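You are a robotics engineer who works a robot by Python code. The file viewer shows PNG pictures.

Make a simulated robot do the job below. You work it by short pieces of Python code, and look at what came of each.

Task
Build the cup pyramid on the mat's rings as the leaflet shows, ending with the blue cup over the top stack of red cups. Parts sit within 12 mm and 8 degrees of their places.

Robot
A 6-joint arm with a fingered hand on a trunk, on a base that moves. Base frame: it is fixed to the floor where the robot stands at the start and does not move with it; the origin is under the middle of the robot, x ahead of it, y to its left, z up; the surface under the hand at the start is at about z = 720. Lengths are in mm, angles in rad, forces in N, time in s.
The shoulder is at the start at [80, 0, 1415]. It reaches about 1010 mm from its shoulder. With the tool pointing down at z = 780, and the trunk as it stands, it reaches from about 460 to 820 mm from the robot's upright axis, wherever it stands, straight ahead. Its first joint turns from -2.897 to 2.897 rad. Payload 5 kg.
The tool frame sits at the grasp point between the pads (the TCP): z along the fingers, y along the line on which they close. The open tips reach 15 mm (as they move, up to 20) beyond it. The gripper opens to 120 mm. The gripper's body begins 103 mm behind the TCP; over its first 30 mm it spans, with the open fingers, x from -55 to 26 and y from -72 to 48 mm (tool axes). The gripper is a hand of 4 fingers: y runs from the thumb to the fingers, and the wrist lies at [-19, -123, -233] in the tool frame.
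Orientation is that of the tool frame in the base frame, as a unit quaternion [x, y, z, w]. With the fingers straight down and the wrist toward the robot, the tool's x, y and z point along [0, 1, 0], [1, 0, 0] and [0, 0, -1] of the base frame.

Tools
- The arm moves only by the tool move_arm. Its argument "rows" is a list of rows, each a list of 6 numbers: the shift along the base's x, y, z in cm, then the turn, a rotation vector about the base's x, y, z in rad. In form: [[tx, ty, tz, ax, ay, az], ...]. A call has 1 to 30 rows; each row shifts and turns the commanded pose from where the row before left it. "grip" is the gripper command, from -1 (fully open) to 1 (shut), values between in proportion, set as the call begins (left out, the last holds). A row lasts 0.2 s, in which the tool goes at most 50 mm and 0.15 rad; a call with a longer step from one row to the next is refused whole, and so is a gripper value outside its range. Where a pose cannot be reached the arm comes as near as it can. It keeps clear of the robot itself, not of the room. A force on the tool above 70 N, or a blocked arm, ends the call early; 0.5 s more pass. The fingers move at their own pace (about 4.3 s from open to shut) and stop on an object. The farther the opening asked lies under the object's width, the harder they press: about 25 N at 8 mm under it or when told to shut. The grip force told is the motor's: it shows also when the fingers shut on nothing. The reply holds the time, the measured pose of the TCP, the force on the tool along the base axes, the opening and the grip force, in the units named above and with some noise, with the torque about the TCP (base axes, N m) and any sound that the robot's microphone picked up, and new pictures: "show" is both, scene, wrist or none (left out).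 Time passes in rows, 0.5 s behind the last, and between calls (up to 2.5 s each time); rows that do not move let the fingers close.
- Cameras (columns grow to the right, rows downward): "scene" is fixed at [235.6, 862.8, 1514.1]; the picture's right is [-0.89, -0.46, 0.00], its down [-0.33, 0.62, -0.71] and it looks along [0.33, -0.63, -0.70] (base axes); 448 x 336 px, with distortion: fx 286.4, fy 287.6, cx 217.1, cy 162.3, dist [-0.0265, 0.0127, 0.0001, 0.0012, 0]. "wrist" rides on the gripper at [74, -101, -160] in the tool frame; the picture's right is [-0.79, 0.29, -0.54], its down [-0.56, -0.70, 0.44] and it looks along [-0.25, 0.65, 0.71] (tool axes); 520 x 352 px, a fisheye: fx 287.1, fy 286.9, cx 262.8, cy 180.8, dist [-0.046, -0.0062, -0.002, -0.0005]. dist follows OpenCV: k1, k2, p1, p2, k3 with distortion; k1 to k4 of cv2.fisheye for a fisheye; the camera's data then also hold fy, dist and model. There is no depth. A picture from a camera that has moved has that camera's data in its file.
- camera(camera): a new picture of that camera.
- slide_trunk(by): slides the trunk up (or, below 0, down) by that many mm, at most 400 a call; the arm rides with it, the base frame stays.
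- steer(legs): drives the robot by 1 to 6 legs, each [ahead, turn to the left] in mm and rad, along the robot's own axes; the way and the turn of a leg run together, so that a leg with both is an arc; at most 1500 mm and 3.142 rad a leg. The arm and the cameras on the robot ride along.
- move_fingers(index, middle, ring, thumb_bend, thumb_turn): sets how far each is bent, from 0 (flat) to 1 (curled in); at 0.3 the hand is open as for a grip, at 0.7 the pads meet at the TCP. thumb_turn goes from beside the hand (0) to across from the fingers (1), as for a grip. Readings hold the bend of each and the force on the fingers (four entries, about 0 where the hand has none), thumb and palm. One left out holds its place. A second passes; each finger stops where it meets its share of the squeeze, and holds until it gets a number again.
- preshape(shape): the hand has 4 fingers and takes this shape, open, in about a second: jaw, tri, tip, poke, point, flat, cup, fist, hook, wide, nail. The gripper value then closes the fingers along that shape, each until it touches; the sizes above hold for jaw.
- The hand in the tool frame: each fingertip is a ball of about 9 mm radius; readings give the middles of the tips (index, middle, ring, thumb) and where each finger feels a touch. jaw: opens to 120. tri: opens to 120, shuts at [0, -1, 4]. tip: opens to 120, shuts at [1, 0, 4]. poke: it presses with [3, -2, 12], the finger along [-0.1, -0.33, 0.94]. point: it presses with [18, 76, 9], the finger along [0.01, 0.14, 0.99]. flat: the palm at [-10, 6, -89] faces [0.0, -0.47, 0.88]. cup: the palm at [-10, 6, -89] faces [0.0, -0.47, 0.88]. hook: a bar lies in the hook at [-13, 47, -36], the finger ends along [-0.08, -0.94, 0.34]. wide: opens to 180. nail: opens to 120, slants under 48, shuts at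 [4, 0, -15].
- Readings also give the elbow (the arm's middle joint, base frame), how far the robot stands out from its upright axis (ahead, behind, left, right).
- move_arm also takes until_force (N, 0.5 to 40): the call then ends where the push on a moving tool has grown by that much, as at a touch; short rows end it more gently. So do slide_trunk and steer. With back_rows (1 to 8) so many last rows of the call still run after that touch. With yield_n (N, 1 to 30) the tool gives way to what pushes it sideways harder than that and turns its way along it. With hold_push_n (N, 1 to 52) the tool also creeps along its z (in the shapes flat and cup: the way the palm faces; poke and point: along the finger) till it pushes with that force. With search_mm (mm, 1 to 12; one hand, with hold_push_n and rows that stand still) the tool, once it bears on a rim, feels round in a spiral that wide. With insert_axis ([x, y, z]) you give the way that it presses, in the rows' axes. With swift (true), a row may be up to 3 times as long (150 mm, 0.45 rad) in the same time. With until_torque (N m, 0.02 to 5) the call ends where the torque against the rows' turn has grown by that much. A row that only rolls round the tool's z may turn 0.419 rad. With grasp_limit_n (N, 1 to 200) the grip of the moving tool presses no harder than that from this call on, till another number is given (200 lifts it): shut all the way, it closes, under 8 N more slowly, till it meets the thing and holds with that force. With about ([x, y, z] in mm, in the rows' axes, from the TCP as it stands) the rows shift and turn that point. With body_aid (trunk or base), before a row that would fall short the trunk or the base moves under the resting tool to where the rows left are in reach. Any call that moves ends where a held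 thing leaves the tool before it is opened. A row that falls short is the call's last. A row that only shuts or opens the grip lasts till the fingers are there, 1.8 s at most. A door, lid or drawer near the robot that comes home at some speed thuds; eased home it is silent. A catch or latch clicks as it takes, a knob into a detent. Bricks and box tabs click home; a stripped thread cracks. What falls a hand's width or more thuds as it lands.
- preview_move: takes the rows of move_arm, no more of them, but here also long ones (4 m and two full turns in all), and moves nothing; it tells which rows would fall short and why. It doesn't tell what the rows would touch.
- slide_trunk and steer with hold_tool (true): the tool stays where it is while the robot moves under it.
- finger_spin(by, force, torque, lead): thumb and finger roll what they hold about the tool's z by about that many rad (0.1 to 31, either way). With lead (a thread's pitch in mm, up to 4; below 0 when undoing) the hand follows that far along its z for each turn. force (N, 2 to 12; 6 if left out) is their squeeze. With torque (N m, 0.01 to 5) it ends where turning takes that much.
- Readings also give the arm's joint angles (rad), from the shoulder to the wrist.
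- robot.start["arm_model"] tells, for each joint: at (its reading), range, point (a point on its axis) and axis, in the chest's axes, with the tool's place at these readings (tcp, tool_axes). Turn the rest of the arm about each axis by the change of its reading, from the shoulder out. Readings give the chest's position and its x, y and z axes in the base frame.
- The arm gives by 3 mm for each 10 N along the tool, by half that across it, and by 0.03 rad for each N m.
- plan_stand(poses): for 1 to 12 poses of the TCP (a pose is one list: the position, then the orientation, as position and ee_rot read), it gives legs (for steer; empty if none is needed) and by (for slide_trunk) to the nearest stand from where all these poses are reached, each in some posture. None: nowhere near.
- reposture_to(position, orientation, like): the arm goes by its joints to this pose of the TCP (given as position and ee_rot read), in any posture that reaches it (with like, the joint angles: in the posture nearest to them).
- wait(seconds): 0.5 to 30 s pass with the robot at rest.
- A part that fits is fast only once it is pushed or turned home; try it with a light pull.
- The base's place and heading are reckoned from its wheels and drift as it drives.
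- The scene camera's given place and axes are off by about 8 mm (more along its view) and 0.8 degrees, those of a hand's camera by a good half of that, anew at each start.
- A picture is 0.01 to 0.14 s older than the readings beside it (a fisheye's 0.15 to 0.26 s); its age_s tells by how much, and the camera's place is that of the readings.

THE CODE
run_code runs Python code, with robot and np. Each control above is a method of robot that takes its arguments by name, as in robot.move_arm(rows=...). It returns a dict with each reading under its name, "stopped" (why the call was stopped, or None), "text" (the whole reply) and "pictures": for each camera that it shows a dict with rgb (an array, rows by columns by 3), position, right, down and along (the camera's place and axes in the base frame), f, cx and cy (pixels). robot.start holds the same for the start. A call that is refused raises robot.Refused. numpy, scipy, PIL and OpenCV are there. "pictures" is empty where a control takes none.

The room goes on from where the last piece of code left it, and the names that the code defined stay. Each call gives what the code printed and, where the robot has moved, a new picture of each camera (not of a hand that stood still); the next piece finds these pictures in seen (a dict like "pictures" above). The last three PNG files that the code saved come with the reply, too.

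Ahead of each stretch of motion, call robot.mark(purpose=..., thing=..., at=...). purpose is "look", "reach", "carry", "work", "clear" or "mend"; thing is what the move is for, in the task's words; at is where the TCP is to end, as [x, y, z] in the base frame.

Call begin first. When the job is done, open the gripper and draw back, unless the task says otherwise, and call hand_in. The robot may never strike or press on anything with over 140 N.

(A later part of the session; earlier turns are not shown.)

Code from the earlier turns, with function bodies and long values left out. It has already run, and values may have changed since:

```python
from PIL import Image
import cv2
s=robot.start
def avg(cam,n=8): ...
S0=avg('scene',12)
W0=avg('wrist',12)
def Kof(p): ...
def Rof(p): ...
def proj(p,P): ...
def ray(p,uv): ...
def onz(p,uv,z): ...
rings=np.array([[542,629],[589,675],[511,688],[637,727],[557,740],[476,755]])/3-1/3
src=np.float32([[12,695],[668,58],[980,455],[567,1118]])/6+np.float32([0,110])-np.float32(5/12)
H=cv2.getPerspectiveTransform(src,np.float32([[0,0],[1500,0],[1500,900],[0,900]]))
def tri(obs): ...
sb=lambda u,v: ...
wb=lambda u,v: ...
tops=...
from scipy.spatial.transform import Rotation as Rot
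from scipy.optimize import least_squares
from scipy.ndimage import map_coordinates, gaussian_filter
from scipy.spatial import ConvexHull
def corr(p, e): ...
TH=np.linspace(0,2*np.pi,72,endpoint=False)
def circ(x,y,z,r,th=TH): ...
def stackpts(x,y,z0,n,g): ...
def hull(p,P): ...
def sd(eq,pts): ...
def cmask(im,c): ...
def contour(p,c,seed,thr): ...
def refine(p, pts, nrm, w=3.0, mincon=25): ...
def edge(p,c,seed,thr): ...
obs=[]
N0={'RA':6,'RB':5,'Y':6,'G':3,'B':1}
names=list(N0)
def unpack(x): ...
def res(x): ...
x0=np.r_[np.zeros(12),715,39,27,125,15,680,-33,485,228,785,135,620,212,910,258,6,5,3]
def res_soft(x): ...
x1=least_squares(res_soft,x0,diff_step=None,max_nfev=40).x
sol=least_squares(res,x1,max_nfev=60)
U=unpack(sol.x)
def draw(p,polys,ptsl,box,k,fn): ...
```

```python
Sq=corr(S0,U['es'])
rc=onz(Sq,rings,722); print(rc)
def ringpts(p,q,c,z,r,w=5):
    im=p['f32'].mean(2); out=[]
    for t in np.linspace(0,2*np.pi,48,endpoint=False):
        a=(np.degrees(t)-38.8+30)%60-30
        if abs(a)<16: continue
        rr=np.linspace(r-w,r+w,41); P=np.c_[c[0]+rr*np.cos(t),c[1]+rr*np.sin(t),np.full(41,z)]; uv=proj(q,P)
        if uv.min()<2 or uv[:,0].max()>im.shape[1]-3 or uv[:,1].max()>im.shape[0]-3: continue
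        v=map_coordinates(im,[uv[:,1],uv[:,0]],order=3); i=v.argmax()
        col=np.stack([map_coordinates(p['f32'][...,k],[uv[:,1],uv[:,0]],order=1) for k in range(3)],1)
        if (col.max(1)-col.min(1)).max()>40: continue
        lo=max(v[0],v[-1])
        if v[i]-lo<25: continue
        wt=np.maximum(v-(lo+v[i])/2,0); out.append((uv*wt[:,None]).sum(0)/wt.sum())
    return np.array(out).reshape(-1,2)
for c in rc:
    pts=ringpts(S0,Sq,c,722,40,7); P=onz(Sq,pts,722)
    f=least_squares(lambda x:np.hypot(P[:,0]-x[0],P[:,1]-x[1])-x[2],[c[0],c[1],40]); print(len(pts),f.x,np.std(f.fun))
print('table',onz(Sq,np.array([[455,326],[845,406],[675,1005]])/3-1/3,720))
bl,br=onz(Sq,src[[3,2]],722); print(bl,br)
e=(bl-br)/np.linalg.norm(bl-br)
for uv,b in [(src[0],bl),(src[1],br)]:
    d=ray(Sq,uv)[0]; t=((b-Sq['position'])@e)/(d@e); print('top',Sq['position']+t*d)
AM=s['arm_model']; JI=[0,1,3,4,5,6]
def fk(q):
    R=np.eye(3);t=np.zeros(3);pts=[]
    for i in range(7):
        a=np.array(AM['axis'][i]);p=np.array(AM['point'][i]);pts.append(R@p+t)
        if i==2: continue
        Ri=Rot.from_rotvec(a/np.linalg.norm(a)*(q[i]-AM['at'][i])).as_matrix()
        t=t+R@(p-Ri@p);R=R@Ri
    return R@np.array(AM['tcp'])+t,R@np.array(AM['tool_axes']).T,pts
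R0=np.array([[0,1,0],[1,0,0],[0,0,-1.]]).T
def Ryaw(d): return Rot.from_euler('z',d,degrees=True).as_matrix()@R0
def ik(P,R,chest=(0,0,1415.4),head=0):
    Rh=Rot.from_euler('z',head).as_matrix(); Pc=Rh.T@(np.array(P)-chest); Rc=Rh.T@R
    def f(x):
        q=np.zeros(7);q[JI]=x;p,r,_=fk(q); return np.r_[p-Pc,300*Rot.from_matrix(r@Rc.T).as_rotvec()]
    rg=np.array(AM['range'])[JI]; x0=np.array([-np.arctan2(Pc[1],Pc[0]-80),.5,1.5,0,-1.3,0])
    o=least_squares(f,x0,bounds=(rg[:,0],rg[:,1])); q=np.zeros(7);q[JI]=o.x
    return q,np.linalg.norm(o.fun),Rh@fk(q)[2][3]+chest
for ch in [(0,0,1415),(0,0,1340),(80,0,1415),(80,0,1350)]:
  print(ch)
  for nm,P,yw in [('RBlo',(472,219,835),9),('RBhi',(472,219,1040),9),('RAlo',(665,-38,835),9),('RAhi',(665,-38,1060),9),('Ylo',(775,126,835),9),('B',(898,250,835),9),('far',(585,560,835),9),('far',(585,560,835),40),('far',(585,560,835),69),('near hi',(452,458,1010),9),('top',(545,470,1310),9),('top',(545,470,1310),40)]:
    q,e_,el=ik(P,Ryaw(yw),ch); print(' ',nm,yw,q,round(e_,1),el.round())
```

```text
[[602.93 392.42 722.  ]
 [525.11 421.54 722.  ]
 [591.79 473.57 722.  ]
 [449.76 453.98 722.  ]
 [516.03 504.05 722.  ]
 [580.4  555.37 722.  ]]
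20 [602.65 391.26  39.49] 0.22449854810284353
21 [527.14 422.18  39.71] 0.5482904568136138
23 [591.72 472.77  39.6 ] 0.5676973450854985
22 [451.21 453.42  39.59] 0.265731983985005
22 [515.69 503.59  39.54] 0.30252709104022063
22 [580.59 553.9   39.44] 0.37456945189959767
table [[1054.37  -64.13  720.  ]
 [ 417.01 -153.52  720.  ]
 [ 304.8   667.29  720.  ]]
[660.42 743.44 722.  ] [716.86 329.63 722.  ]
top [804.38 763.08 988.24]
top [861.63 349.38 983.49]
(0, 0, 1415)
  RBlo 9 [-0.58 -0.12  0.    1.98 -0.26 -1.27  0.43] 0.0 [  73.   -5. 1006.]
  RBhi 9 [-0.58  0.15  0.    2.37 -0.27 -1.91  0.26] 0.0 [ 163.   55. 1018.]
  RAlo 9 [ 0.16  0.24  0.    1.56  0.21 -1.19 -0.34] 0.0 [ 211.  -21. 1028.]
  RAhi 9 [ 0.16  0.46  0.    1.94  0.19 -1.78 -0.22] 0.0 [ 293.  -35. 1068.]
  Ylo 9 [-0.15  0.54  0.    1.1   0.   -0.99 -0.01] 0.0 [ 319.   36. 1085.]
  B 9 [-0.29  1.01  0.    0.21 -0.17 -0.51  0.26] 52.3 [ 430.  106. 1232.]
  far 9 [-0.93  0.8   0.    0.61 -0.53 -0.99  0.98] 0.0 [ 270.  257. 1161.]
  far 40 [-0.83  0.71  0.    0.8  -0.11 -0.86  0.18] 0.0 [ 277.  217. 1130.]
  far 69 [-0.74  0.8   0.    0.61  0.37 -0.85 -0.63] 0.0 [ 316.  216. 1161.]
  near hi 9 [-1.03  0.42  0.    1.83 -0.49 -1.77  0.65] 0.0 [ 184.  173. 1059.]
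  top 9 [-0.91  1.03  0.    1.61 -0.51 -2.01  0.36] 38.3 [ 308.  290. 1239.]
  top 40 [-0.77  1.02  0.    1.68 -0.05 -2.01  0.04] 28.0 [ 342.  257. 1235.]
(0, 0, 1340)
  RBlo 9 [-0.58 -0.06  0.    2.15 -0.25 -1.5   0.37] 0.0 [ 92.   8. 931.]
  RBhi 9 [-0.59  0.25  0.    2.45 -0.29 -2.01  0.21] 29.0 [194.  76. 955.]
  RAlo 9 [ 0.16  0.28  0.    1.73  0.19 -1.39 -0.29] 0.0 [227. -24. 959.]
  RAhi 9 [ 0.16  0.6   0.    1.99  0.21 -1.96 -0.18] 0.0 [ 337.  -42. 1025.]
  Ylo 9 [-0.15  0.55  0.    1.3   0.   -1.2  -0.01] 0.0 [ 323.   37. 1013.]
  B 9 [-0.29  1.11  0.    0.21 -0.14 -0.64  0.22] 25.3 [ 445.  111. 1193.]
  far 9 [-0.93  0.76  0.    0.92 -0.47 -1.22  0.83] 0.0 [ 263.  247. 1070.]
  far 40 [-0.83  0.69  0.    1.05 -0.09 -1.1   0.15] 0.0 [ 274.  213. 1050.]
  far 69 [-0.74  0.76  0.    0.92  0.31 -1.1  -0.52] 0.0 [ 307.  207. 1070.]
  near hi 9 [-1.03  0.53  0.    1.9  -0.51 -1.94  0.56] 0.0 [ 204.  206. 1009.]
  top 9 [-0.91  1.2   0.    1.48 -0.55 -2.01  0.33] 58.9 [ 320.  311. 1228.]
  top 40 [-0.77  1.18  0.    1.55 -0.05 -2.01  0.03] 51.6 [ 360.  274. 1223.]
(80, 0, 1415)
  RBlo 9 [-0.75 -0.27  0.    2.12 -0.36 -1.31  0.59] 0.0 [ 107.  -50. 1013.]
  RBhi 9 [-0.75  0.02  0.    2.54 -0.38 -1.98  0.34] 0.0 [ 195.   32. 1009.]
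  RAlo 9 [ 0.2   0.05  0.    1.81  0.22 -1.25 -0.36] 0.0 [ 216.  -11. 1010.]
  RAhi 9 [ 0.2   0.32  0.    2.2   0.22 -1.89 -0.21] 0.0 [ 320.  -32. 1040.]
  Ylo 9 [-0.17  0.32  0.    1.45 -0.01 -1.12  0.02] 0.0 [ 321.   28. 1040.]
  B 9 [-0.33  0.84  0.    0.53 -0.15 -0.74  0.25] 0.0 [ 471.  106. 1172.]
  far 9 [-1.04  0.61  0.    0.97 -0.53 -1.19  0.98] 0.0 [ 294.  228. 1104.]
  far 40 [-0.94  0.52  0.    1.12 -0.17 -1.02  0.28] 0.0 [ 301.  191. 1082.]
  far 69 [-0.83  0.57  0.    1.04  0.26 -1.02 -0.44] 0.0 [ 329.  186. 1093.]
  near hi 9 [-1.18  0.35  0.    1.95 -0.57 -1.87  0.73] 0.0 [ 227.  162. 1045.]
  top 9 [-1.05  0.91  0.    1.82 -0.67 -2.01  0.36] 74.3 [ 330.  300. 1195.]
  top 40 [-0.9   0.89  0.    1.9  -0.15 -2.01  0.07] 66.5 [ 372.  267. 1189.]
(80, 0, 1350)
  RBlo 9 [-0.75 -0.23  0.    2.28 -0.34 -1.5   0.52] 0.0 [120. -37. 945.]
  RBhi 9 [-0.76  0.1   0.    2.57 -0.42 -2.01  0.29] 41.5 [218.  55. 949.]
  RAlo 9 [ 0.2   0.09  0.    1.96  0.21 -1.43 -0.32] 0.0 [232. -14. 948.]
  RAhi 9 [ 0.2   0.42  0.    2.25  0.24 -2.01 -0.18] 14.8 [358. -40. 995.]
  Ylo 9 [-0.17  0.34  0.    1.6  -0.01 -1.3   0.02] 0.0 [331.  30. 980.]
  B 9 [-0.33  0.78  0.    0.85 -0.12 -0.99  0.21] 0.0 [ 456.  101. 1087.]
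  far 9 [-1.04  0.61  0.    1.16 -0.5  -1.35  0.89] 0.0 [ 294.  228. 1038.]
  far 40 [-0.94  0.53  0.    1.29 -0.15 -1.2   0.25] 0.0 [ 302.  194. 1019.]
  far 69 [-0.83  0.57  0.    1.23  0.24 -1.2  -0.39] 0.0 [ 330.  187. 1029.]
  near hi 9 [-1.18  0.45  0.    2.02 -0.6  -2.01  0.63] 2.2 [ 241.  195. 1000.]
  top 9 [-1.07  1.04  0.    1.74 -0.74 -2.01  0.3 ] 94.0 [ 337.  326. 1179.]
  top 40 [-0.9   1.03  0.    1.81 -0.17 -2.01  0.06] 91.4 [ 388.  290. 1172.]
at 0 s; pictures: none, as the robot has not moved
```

```python
last=robot.start
def show(r,full=False):
    if full: print(r['text']); return
    print('t',r['time'],'pos',r['position'],'F',r['contact_force'],'gap',r['finger_gap'],'gf',r['gripper_force'],'ff',r['finger forces'],'stop',r['stopped'],{k:r[k] for k in r if 'sound' in k or 'heard' in k})
def G(gap): return float(1-gap/60)
def smooth(pts,rad):
    pts=[np.array(p,float) for p in pts]; out=[pts[0]]
    rad=np.broadcast_to(rad,(max(len(pts)-2,0),))
    for i in range(1,len(pts)-1):
        a,b,c=pts[i-1:i+2]; la,lc=np.linalg.norm(b-a),np.linalg.norm(c-b)
        ra=min(rad[i-1],la*(1 if i==1 else .5)); rc_=min(rad[i-1],lc*(1 if i==len(pts)-2 else .5))
        p0=b+(a-b)/max(la,1e-6)*ra; p2=b+(c-b)/max(lc,1e-6)*rc_
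        for t in np.linspace(0,1,15): out.append((1-t)**2*p0+2*t*(1-t)*b+t*t*p2)
    out.append(pts[-1]); out=np.array(out)
    d=np.r_[0,np.cumsum(np.linalg.norm(np.diff(out,axis=0),axis=1))]; ss=np.linspace(0,d[-1],max(int(d[-1]*2),4))
    return np.stack([np.interp(ss,d,out[:,k]) for k in range(3)],1),ss
def timed(pts,rad=40,v=220,acc=450,vlim=None):
    P,ss=smooth(pts,rad); ds=ss[1]-ss[0]; vv=np.full(len(ss),float(v))
    if vlim is not None: vv=np.minimum(vv,vlim(P,ss))
    vv[0]=vv[-1]=5
    for i in range(1,len(vv)): vv[i]=min(vv[i],np.sqrt(vv[i-1]**2+2*acc*ds))
    for i in range(len(vv)-2,-1,-1): vv[i]=min(vv[i],np.sqrt(vv[i+1]**2+2*acc*ds))
    t=np.r_[0,np.cumsum(2*ds/(vv[1:]+vv[:-1]))]; n=max(int(np.ceil(t[-1]/.2)),1); tt=np.linspace(0,t[-1],n+1)
    return np.stack([np.interp(tt,t,P[:,k]) for k in range(3)],1)
CMD=dict(p=np.array(last['position'],float),R=Rot.from_quat(last['ee_rot']).as_matrix())
LOG=[]
def go(pts,R=None,rad=40,v=220,acc=450,vlim=None,pre=0,post=0,turn=(0,1),**kw):
    global last
    P=timed([CMD['p']]+list(pts),rad,v,acc,vlim); n=len(P)-1
    rv=np.zeros(3) if R is None else Rot.from_matrix(R@CMD['R'].T).as_rotvec()
    u=np.clip((np.linspace(0,1,n+1)-turn[0])/(turn[1]-turn[0]),0,1); u=u*u*(3-2*u)
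    rows=[[0]*6]*pre+np.c_[np.diff(P,axis=0)/10,np.diff(u)[:,None]*rv].tolist()+[[0]*6]*post
    assert len(rows)<=30,len(rows)
    r=robot.move_arm(rows=rows,**kw); last=r; LOG.append(r)
    if r['stopped']: CMD['p']=np.array(r['position'],float)
    else: CMD['p']=P[-1].copy()
    if R is not None: CMD['R']=R
    return r
def hold(n=1,**kw):
    global last
    last=robot.move_arm(rows=[[0]*6]*n,**kw); LOG.append(last); return last
YAW=7.7; RW=Ryaw(YAW)
robot.mark(purpose='reach',thing='red cup',at=[472,219,896])
r=robot.preshape(shape='tri'); show(r,True)
r=go([[472,219,1030],[472,219,975]],R=RW,rad=50,grip=G(80)); show(r,True)
W1=avg('wrist',6); S1=avg('scene',4)
Image.fromarray(W1['rgb']).resize((1560,1056),Image.LANCZOS).save('a.png')
```

```text
time: 0.9
position: [588.8, -88.8, 1054.2]
ee_rot: [0.707, 0.707, 0.0, 0.0]
contact_force: [-0.2, 0.5, -0.3]
moment: [-0.01, -0.02, 0.0]
finger_gap: 118.4
gripper_force: 0.1
shape: tri
bend: [0.31, 0.3, 0.94, 0.3, 0.97]
finger forces: [0.1, 0.2, 0.0, 0.0, 0.0, 0.0]
fingertips: [[10.7, 68.6, 3.6], [-11.1, 68.4, 5.2], [-32.5, -8.3, -62.2], [-0.1, -69.8, 1.8]]
joint angles: [0.272, 0.316, 0.0, 2.173, 0.169, -1.857, -0.171]
elbow: [235.6, -44.9, 1041.6]
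trunk travel left (down, up): [-694.0, 146.0]
robot x, y, heading: [2.0, 3.4, 0.004]
stands out: [681.0, 296.0, 338.0, 338.0]
chest position: [-0.2, -0.1, 1415.4]
chest axes: [[1.0, 0.0, 0.0], [0.0, 1.0, 0.0], [0.0, 0.0, 1.0]]
time: 3.5
position: [472.5, 219.2, 974.3]
ee_rot: [0.659, 0.752, -0.001, 0.0]
contact_force: [0.2, -0.3, 0.0]
moment: [-0.03, -0.04, -0.01]
finger_gap: 80.4
gripper_force: 0.1
shape: tri
bend: [0.43, 0.43, 0.95, 0.44, 0.99]
finger forces: [0.0, 0.1, 0.0, 0.1, 0.1, 0.0]
fingertips: [[11.3, 48.5, 5.4], [-12.1, 48.5, 5.5], [-33.4, -8.0, -64.9], [-0.3, -50.4, 3.3]]
joint angles: [-0.593, 0.03, 0.0, 2.272, -0.274, -1.705, 0.34]
elbow: [122.3, 24.8, 1005.8]
joints allow a turn about the tool's z of: [0.698, -1.396]
trunk travel left (down, up): [-694.0, 146.0]
robot x, y, heading: [2.0, 3.4, 0.004]
stands out: [560.0, 296.0, 338.0, 338.0]
chest position: [-0.2, -0.0, 1415.4]
chest axes: [[1.0, 0.0, 0.0], [0.0, 1.0, -0.0001], [0.0, 0.0001, 1.0]]
at 4 s; pictures: scene, wrist, a.png
```

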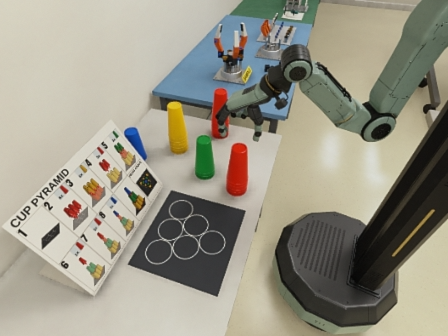

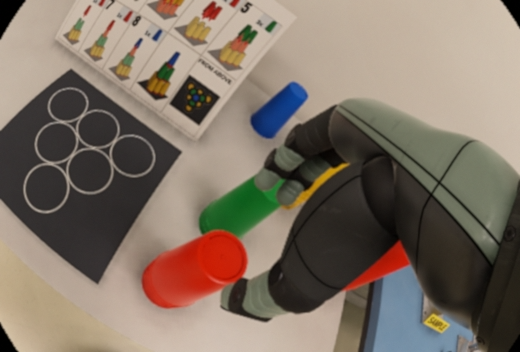

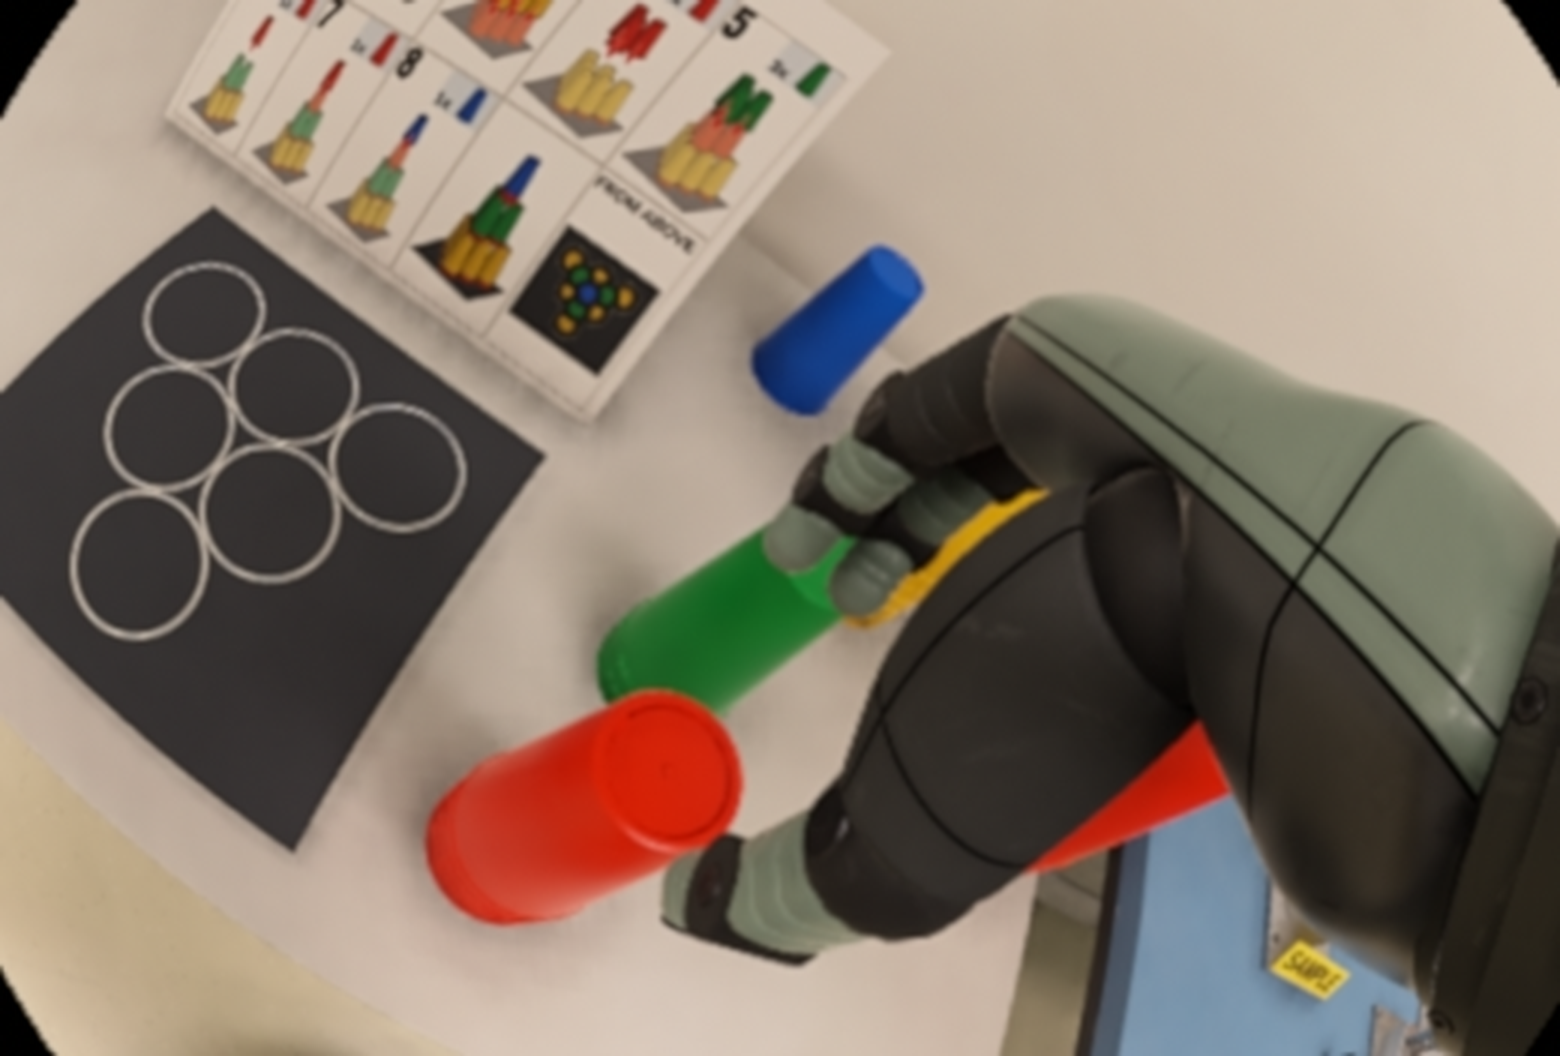

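```python
def avg(cam,n=4):
    ps=[robot.camera(camera=cam)['pictures'][cam] for i in range(n)]
    p=dict(ps[-1]); m=np.mean([q['rgb'].astype(np.float32) for q in ps],0); p['rgb']=np.clip(m+.5,0,255).astype(np.uint8); p['f32']=m
    for k in ['position','right','down','along']: p[k]=np.mean([q[k] for q in ps],0)
    p['sd']=np.std([q['position'] for q in ps],0)
    return p
W1=avg('wrist',6); print(W1['sd'],W1['position'])
COL={'RA':'r','RB':'r','Y':'y','G':'g','B':'b'}; THR={'r':.4,'y':.55,'g':.3,'b':.3}
def iscol(v,c):
    R,G_,B=v
    if c=='r': return (R-max(G_,B))/(R+10)>.42
    if c=='y': return (min(R,G_*1.25)-B)/(R+10)>.5 and G_>.55*R
    return cmask(np.array(v)[None,None],c)[0,0]>THR[c]
def samp(p,a):
    im=p['rgb']; x,y=int(round(a[0])),int(round(a[1]))
    if x<2 or y<2 or x>im.shape[1]-3 or y>im.shape[0]-3: return None
    return im[y,x].astype(float)
def medge(p,q,P,c,w=4.0,step=1.5):
    h,_=hull(q,P); h=np.vstack([h,h[:1]]); d=np.r_[0,np.cumsum(np.linalg.norm(np.diff(h,axis=0),axis=1))]; ss=np.arange(0,d[-1],step)
    a=np.c_[np.interp(ss,d,h[:,0]),np.interp(ss,d,h[:,1])]; t=np.roll(a,-1,0)-np.roll(a,1,0); n=np.c_[t[:,1],-t[:,0]]; n/=np.linalg.norm(n,axis=1,keepdims=True)
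    if np.mean(((a-a.mean(0))*n).sum(1))<0: n=-n
    ok=[]
    for i in range(len(a)):
        vi,vo=samp(p,a[i]-w*n[i]),samp(p,a[i]+w*n[i])
        if vi is None or vo is None: continue
        if iscol(vi,c) and not iscol(vo,c) and vo.max()>18: ok.append(i)
    return refine(p,a[ok],n[ok],w)
RG=np.array([[-2,0],[-.5,-.5*3**.5],[-.5,.5*3**.5],[1,-3**.5],[1,0],[1,3**.5]])/3**.5
def ringc(m): 
    a=np.radians(m[2]); return m[:2]+m[3]*RG@np.array([[np.cos(a),np.sin(a)],[-np.sin(a),np.cos(a)]])
M=dict(es=U['es'].copy(),ew=U['ew'].copy(),z=np.array([720.]),g=np.array([36.2,24.5,134.7,15.4]),mat=np.array([544.8,466.2,7.7,82,39.5]),**{k:U['pos'][k].copy() for k in names})
gd=lambda M:dict(zip('RrHp',M['g']))
OB=[]
def addview(p,cam,counts,ringsel=range(6)):
    q=corr(p,M['e'+cam])
    for nm,n in counts.items():
        pts=medge(p,q,stackpts(*M[nm],M['z'][0],n,gd(M)),COL[nm],w=4 if cam=='w' else 3)
        if len(pts)>5: OB.append(('st',p,cam,nm,n,pts))
    for i in ringsel:
        pts=ringpts(p,q,ringc(M['mat'])[i],M['z'][0]+2,39.5,8)
        if len(pts)>3: OB.append(('rg',p,cam,i,0,pts))
def bundle(sig=.5,verbose=True):
    keys=list(M); sz=np.cumsum([0]+[len(M[k]) for k in keys])
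    un=lambda x:{k:x[sz[i]:sz[i+1]] for i,k in enumerate(keys)}
    def parts(m):
        o=[]
        for ty,p,cam,nm,n,pts in OB:
            q=corr(p,m['e'+cam])
            if ty=='st': r=sd(hull(q,stackpts(*m[nm],m['z'][0],n,gd(m)))[1],pts)
            else:
                P=onz(q,pts,m['z'][0]+2); c=ringc(m['mat'])[nm]; r=(np.hypot(*(P[:,:2]-c).T)-m['mat'][4])*287/np.linalg.norm(P-q['position'],axis=1)*2
            o.append(r)
        return o
    def f(x):
        m=un(x); o=[np.sign(r)*np.sqrt(np.log1p((r/sig)**2))*sig for r in parts(m)]
        o+=[m['es']/np.array([5,5,8,.5,.5,.5]),m['ew']/np.array([3,3,4,.3,.3,.3]),(m['z']-720)/8]+[fn(m) for fn in EXTRA]
        return np.concatenate(o)
    so=least_squares(f,np.concatenate([M[k] for k in keys]),max_nfev=30); M.update({k:v.copy() for k,v in un(so.x).items()})
    sdv=un(np.sqrt(np.diag(np.linalg.pinv(so.jac.T@so.jac))))
    if verbose:
        for k in keys: print(k,M[k],'+-',sdv[k])
        print([(o[2],o[3],len(r),round(float(np.median(abs(r))),2)) for o,r in zip(OB,parts(M))])
EXTRA=[]
for it in range(2):
    OB=[]; addview(S0,'s',N0); addview(W0,'w',{k:N0[k] for k in N0},[]); addview(W1,'w',N0)
    bundle(1.5 if it==0 else .5,it==1)
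q=corr(W1,M['ew']); 
def tipsw(r): return np.array(r['position'])+Rot.from_quat(r['ee_rot']).apply(r['fingertips'])
def ball(c,r=9):
    u=np.random.RandomState(0).randn(400,3); return c+r*u/np.linalg.norm(u,axis=1,keepdims=True)
draw(W1,[hull(q,stackpts(*M[nm],M['z'][0],N0[nm],gd(M)))[0] for nm in names]+[proj(q,circ(*c,M['z'][0]+2,39.5)) for c in ringc(M['mat'])]+[hull(q,ball(t))[0] for t in tipsw(last)],[],(0,60,340,340),4,'a.png')
print(ringc(M['mat']))
```

```text
[0. 0. 0.] [ 362.4  279.  1134.1]
es [ -0.92  -0.2  -12.59  -0.15  -1.02  -0.73] +- [3.4  3.34 3.52 0.16 0.14 0.11]
ew [ 0.51  0.52  0.64 -0.07 -0.38  0.5 ] +- [2.56 2.63 3.21 0.09 0.08 0.07]
z [712.22] +- [3.1]
g [ 36.83  24.74 137.78  15.69] +- [0.15 0.15 0.73 0.16]
mat [548.45 470.18   7.69  82.81  39.87] +- [3.19 2.98 0.12 0.19 0.1 ]
RA [668.28 -41.02] +- [3.06 2.89]
RB [473.7  219.53] +- [2.97 2.76]
Y [779.98 126.07] +- [3.27 3.08]
G [614.51 201.99] +- [3.1  2.91]
B [903.83 250.43] +- [3.51 3.27]
[('s', 'RA', 82, 0.14), ('s', 'RB', 87, 0.11), ('s', 'Y', 85, 0.11), ('s', 'G', 75, 0.15), ('s', 'B', 38, 0.08), ('s', 0, 22, 0.18), ('s', 1, 20, 0.27), ('s', 2, 22, 0.17), ('s', 3, 21, 0.24), ('s', 4, 23, 0.21), ('s', 5, 22, 0.21), ('w', 'RA', 165, 0.22), ('w', 'RB', 7, 0.4), ('w', 'Y', 172, 0.33), ('w', 'G', 143, 0.36), ('w', 'B', 82, 0.15), ('w', 'RA', 51, 0.25), ('w', 'RB', 190, 0.31), ('w', 'Y', 48, 2.62), ('w', 'G', 92, 0.4), ('w', 'B', 113, 0.29), ('w', 0, 22, 0.09), ('w', 1, 20, 0.07), ('w', 2, 20, 0.09), ('w', 3, 22, 0.16), ('w', 4, 20, 0.14), ('w', 5, 22, 0.09)]
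[[453.69 457.38]
 [530.3  425.95]
 [519.21 508.01]
 [606.91 394.52]
 [595.82 476.58]
 [584.74 558.64]]
at 4 s; pictures: a.png
```

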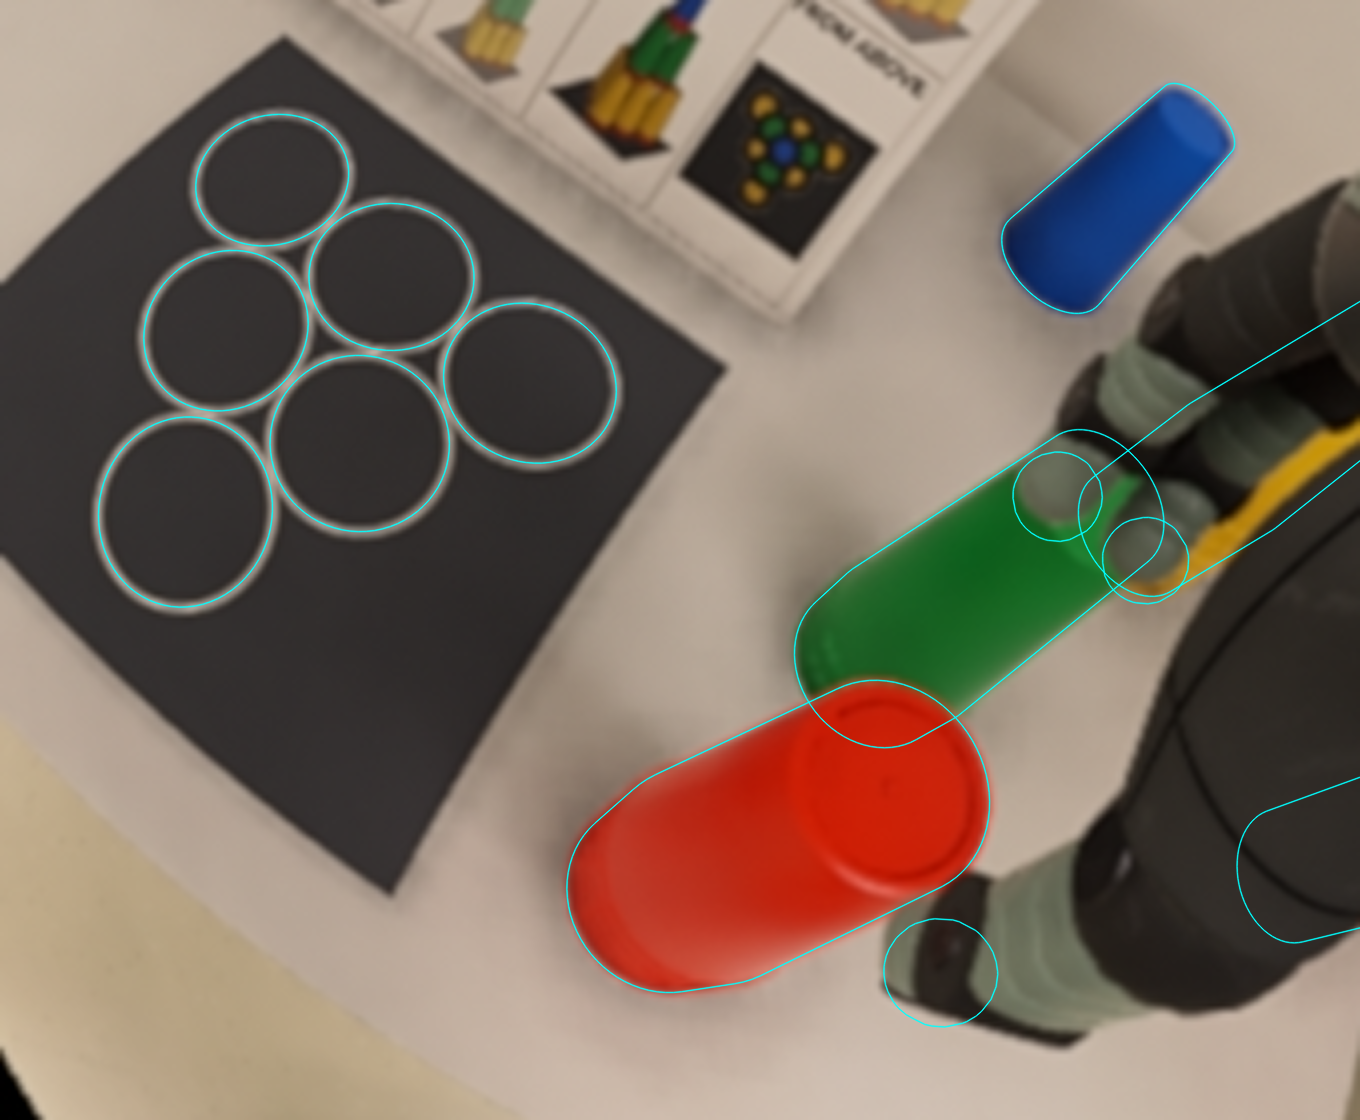

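```python
robot.mark(purpose='reach',thing='red cup',at=[473,219,895])
r=go([[473,219,895]],v=150,grip=G(72)); show(r)
W2=avg('wrist',4)
r=hold(1,grip=1,grasp_limit_n=8); show(r,True)
W3=avg('wrist',4); S3=avg('scene',4)
Image.fromarray(np.hstack([W2['rgb'][120:352,100:340],W3['rgb'][120:352,100:340]])).resize((1440,696),Image.LANCZOS).save('a.png')
```

```text
t 5.0 pos [473.0, 218.4, 892.9] F [-0.4, -0.4, -0.1] gap 72.3 gf 0.0 ff [0.0, 0.0, 0.1, 0.1, 0.0, 0.0] stop None {}
time: 7.1
position: [473.1, 218.6, 893.4]
ee_rot: [0.659, 0.752, 0.0, 0.0]
contact_force: [0.4, 0.8, 0.0]
mean force: [-0.19, 0.18, 0.05]
moment: [0.01, -0.03, 0.03]
finger_gap: 46.7
gripper_force: 7.5
shape: tri
bend: [0.56, 0.55, 0.99, 0.53, 1.0]
finger forces: [4.1, 3.7, 0.0, 0.1, 7.8, 0.0]
fingertips: [[10.0, 29.9, 5.0], [-11.1, 30.8, 4.1], [-32.6, -8.3, -72.3], [0.2, -37.4, 3.8]]
touch: [[7.8, 22.7, 5.7], [-9.6, 23.9, 4.9], -, [-0.5, -29.2, 4.2]]
joint angles: [-0.592, -0.07, 0.0, 2.115, -0.272, -1.456, 0.408]
elbow: [84.9, 5.3, 1006.4]
joints allow a turn about the tool's z of: [1.047, -1.92]
trunk travel left (down, up): [-694.0, 146.0]
robot x, y, heading: [2.0, 3.4, 0.004]
stands out: [551.0, 296.0, 338.0, 338.0]
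chest position: [-0.2, -0.0, 1415.4]
chest axes: [[1.0, 0.0, 0.0], [0.0, 1.0, -0.0001], [0.0, 0.0001, 1.0]]
at 7 s; pictures: scene, wrist, a.png
```

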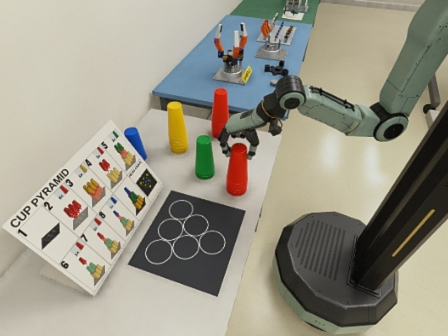

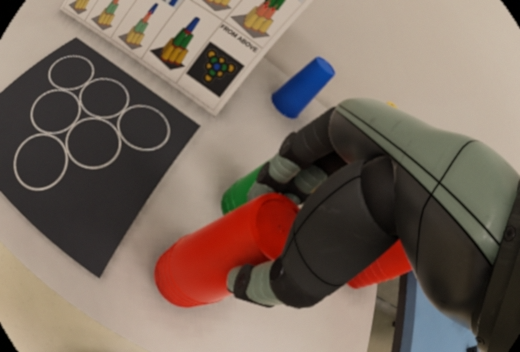

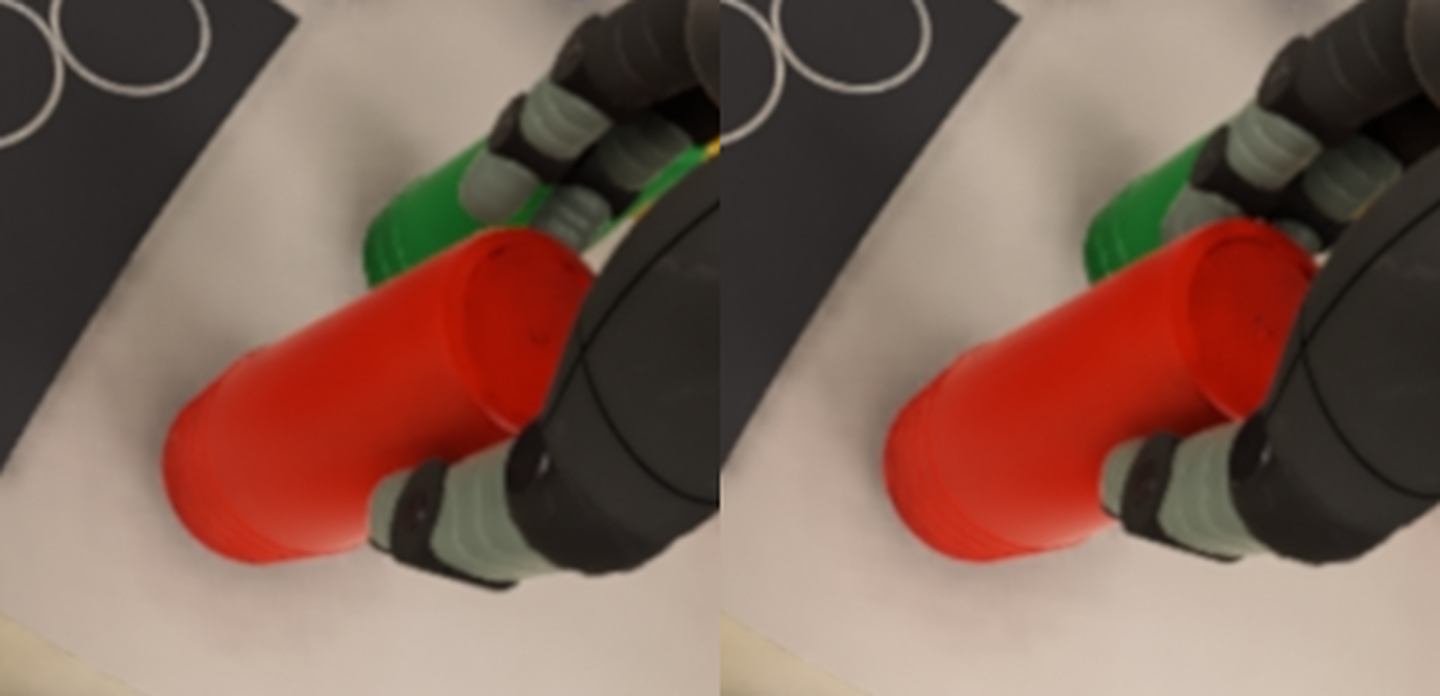

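```python
rg0=last
robot.mark(purpose='carry',thing='red cup',at=[582,558,834])
CMD['p']=np.array(last['position'],float)
r=go([[473.1,218.6,1036]],v=200,acc=350); show(r,True)
W4=avg('wrist',4); S4=avg('scene',4)
Image.fromarray(W4['rgb'][60:352,0:340]).resize((1360,1168),Image.LANCZOS).save('a.png')
Image.fromarray(S4['rgb'][40:220,150:330]).resize((900,900),Image.LANCZOS).save('b.png')
```

```text
time: 9.0
position: [473.3, 220.6, 1037.2]
ee_rot: [0.659, 0.752, 0.0, 0.0]
contact_force: [0.5, 0.6, -0.4]
moment: [-0.02, 0.0, 0.01]
finger_gap: 46.4
gripper_force: 7.6
shape: tri
bend: [0.56, 0.55, 1.0, 0.53, 1.0]
finger forces: [4.1, 3.5, 0.0, 0.1, 7.6, 0.0]
fingertips: [[10.7, 28.8, 4.4], [-11.1, 30.8, 4.1], [-34.3, -5.3, -77.6], [0.2, -37.4, 3.8]]
touch: [[7.8, 22.7, 6.2], [-10.1, 23.9, 4.9], -, [-0.7, -29.2, 4.2]]
joint angles: [-0.593, 0.15, 0.0, 2.363, -0.288, -1.906, 0.281]
elbow: [161.1, 53.2, 1018.9]
joints allow a turn about the tool's z of: [0.349, -1.047]
trunk travel left (down, up): [-694.0, 146.0]
robot x, y, heading: [2.0, 3.4, 0.004]
stands out: [552.0, 296.0, 338.0, 338.0]
chest position: [-0.2, -0.0, 1415.4]
chest axes: [[1.0, 0.0, 0.0], [0.0, 1.0, -0.0001], [0.0, 0.0001, 1.0]]
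at 9 s; pictures: scene, wrist, a.png, b.png
```

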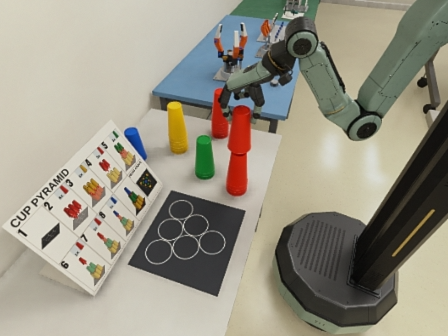

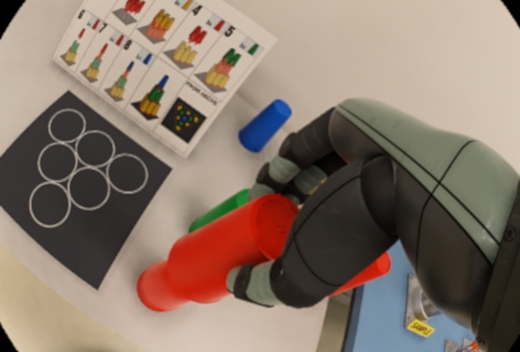

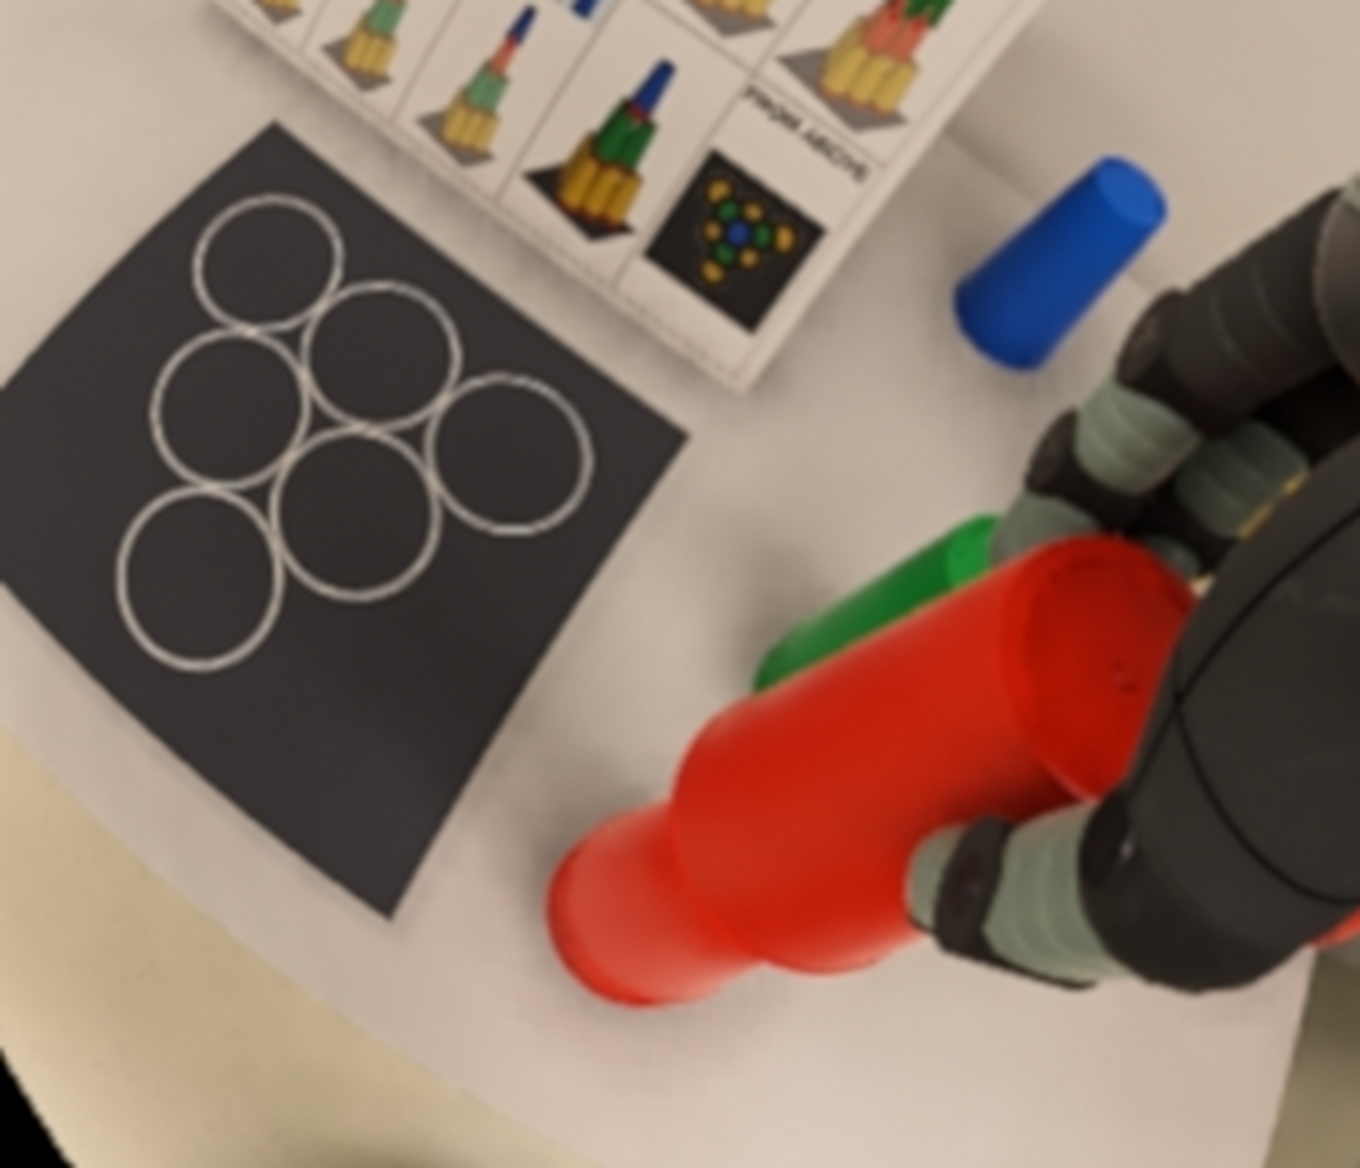

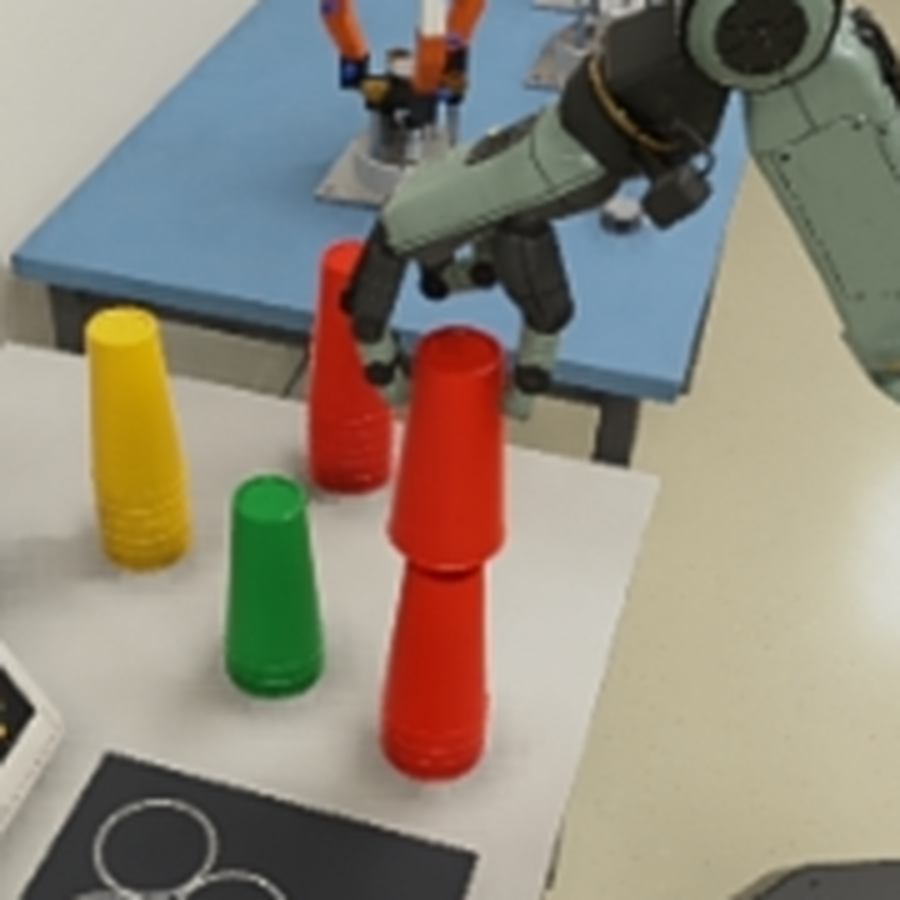

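```python
CAMT=Rot.from_quat(s['ee_rot']).inv()
def toolpose(r): return np.array(r['position'],float),Rot.from_quat(r['ee_rot']).as_matrix()
def heldpts(h,tp,g):
    # h: x,y of axis at tool z=4.5; z of top; x,y of the axis at the rim
    zt=h[2]; zr=zt+g['H']; a=np.array([h[0],h[1],4.5]); b=np.array([h[3],h[4],zr]); ax=(b-a)/np.linalg.norm(b-a)
    t=a+ax*(zt-4.5); u=np.cross(ax,[0,1,0]);u/=np.linalg.norm(u);v=np.cross(ax,u); C=np.cos(TH)[:,None]*u+np.sin(TH)[:,None]*v
    P=np.vstack([t+g['r']*C,b-ax*1.5+g['R']*C]); return tp[0]+P@tp[1].T
def bundle(sig=.5,verbose=True):
    keys=list(M); sz=np.cumsum([0]+[len(M[k]) for k in keys])
    un=lambda x:{k:x[sz[i]:sz[i+1]] for i,k in enumerate(keys)}
    cache={}
    def parts(m):
        o=[]
        for j,(ty,p,cam,nm,n,pts) in enumerate(OB):
            key=(j,m['e'+cam].tobytes(),m['z'].tobytes(),(m['mat'] if ty=='rg' else np.r_[m[nm],m['g']]).tobytes())
            if key in cache: o.append(cache[key]); continue
            q=corr(p,m['e'+cam])
            if ty=='st': r=sd(hull(q,stackpts(*m[nm],m['z'][0],n,gd(m)))[1],pts)
            elif ty=='hd': r=sd(hull(q,heldpts(m[nm],n,gd(m)))[1],pts)
            else:
                P=onz(q,pts,m['z'][0]+2); c=ringc(m['mat'])[nm]; r=(np.hypot(*(P[:,:2]-c).T)-m['mat'][4])*287/np.linalg.norm(P-q['position'],axis=1)*2
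            o.append(r); cache[key]=r
        return o
    def f(x):
        m=un(x); o=[np.sign(r)*np.sqrt(np.log1p((r/sig)**2))*sig for r in parts(m)]
        o+=[m['es']/np.array([5,5,8,.5,.5,.5]),m['ew']/np.array([3,3,4,.3,.3,.3]),(m['z']-720)/8]+[fn(m) for fn in EXTRA]
        return np.concatenate(o)
    so=least_squares(f,np.concatenate([M[k] for k in keys]),max_nfev=25); M.update({k:v.copy() for k,v in un(so.x).items()})
    sdv=un(np.sqrt(np.diag(np.linalg.pinv(so.jac.T@so.jac))))
    if verbose:
        for k in keys: print(k,M[k],'+-',sdv[k])
        print([(o[2],o[3],len(r),round(float(np.median(abs(r))),2)) for o,r in zip(OB,parts(M))])
def addheld(p,cam,nm,tp,c):
    pts=medge(p,corr(p,M['e'+cam]),heldpts(M[nm],tp,gd(M)),c,w=4.5 if cam=='w' else 3); OB.append(('hd',p,cam,nm,tp,pts))
tp4=toolpose(last); M['h1']=np.array([-.6,-2.2,-19,-.6,-2.2]); EXTRA=[lambda m:(m['h1'][:2]-[-.6,-2.2])/.5]
for it in range(2):
    OB=[]; addview(S0,'s',N0); addview(W0,'w',N0,[]); addview(W1,'w',dict(RA=6,RB=5,G=3,B=1)); addview(W2,'w',dict(RB=5,G=3,B=1)); addview(W4,'w',dict(B=1))
    addheld(W4,'w','h1',tp4,'r'); addheld(S4,'s','h1',tp4,'r')
    bundle(1.5 if it==0 else .5,it==1)
q=corr(W4,M['ew'])
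draw(W4,[hull(q,heldpts(M['h1'],tp4,gd(M)))[0],proj(q,heldpts(M['h1'],tp4,gd(M))[:72])]+[proj(q,circ(*c,M['z'][0]+2,39.5)) for c in ringc(M['mat'])]+[hull(q,ball(t))[0] for t in tipsw(last)],[OB[-2][5]],(0,60,340,340),4,'a.png')
print(ringc(M['mat']))
```

```text
es [-1.07 -4.91 -8.31  0.01 -1.24 -1.07] +- [1.93 2.94 2.5  0.15 0.12 0.09]
ew [ 0.07  1.44  1.16  0.42 -0.52  0.55] +- [1.62 1.35 2.29 0.06 0.05 0.05]
z [711.9] +- [2.95]
g [ 36.58  24.48 137.46  15.91] +- [0.12 0.14 0.59 0.15]
mat [548.76 465.34   7.27  82.96  39.95] +- [1.18 0.78 0.09 0.16 0.08]
RA [664.42 -43.65] +- [1.05 0.77]
RB [471.5 216.8] +- [1.01 0.65]
Y [775.69 121.38] +- [1.18 0.91]
G [612.22 198.17] +- [1.11 0.77]
B [899.8  243.73] +- [1.31 1.  ]
h1 [ -0.51  -2.16 -21.22  -2.07  -0.18] +- [0.49 0.49 2.94 0.8  1.01]
[('s', 'RA', 82, 0.16), ('s', 'RB', 87, 0.1), ('s', 'Y', 86, 0.16), ('s', 'G', 75, 0.12), ('s', 'B', 38, 0.32), ('s', 0, 22, 0.14), ('s', 1, 21, 0.16), ('s', 2, 23, 0.15), ('s', 3, 23, 0.26), ('s', 4, 23, 0.15), ('s', 5, 23, 0.13), ('w', 'RA', 164, 0.33), ('w', 'Y', 172, 0.39), ('w', 'G', 142, 0.39), ('w', 'B', 81, 0.28), ('w', 'RA', 50, 0.31), ('w', 'RB', 190, 0.52), ('w', 'G', 91, 0.41), ('w', 'B', 113, 0.85), ('w', 0, 22, 1.38), ('w', 1, 19, 1.88), ('w', 2, 19, 1.56), ('w', 3, 22, 2.92), ('w', 4, 21, 2.95), ('w', 5, 22, 2.71), ('w', 'RB', 184, 1.23), ('w', 'G', 43, 1.44), ('w', 'B', 123, 0.58), ('w', 0, 22, 0.07), ('w', 1, 22, 0.12), ('w', 2, 20, 0.15), ('w', 3, 24, 0.23), ('w', 4, 20, 0.2), ('w', 5, 22, 0.45), ('w', 'B', 105, 0.22), ('w', 0, 22, 0.59), ('w', 1, 21, 0.83), ('w', 2, 21, 0.52), ('w', 3, 22, 0.95), ('w', 4, 18, 0.66), ('w', 5, 21, 0.33), ('w', 'h1', 121, 0.29), ('s', 'h1', 64, 0.18)]
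[[453.74 453.21]
 [530.26 421.16]
 [519.75 503.46]
 [606.78 389.11]
 [596.28 471.41]
 [585.77 553.7 ]]
at 9 s; pictures: a.png
```

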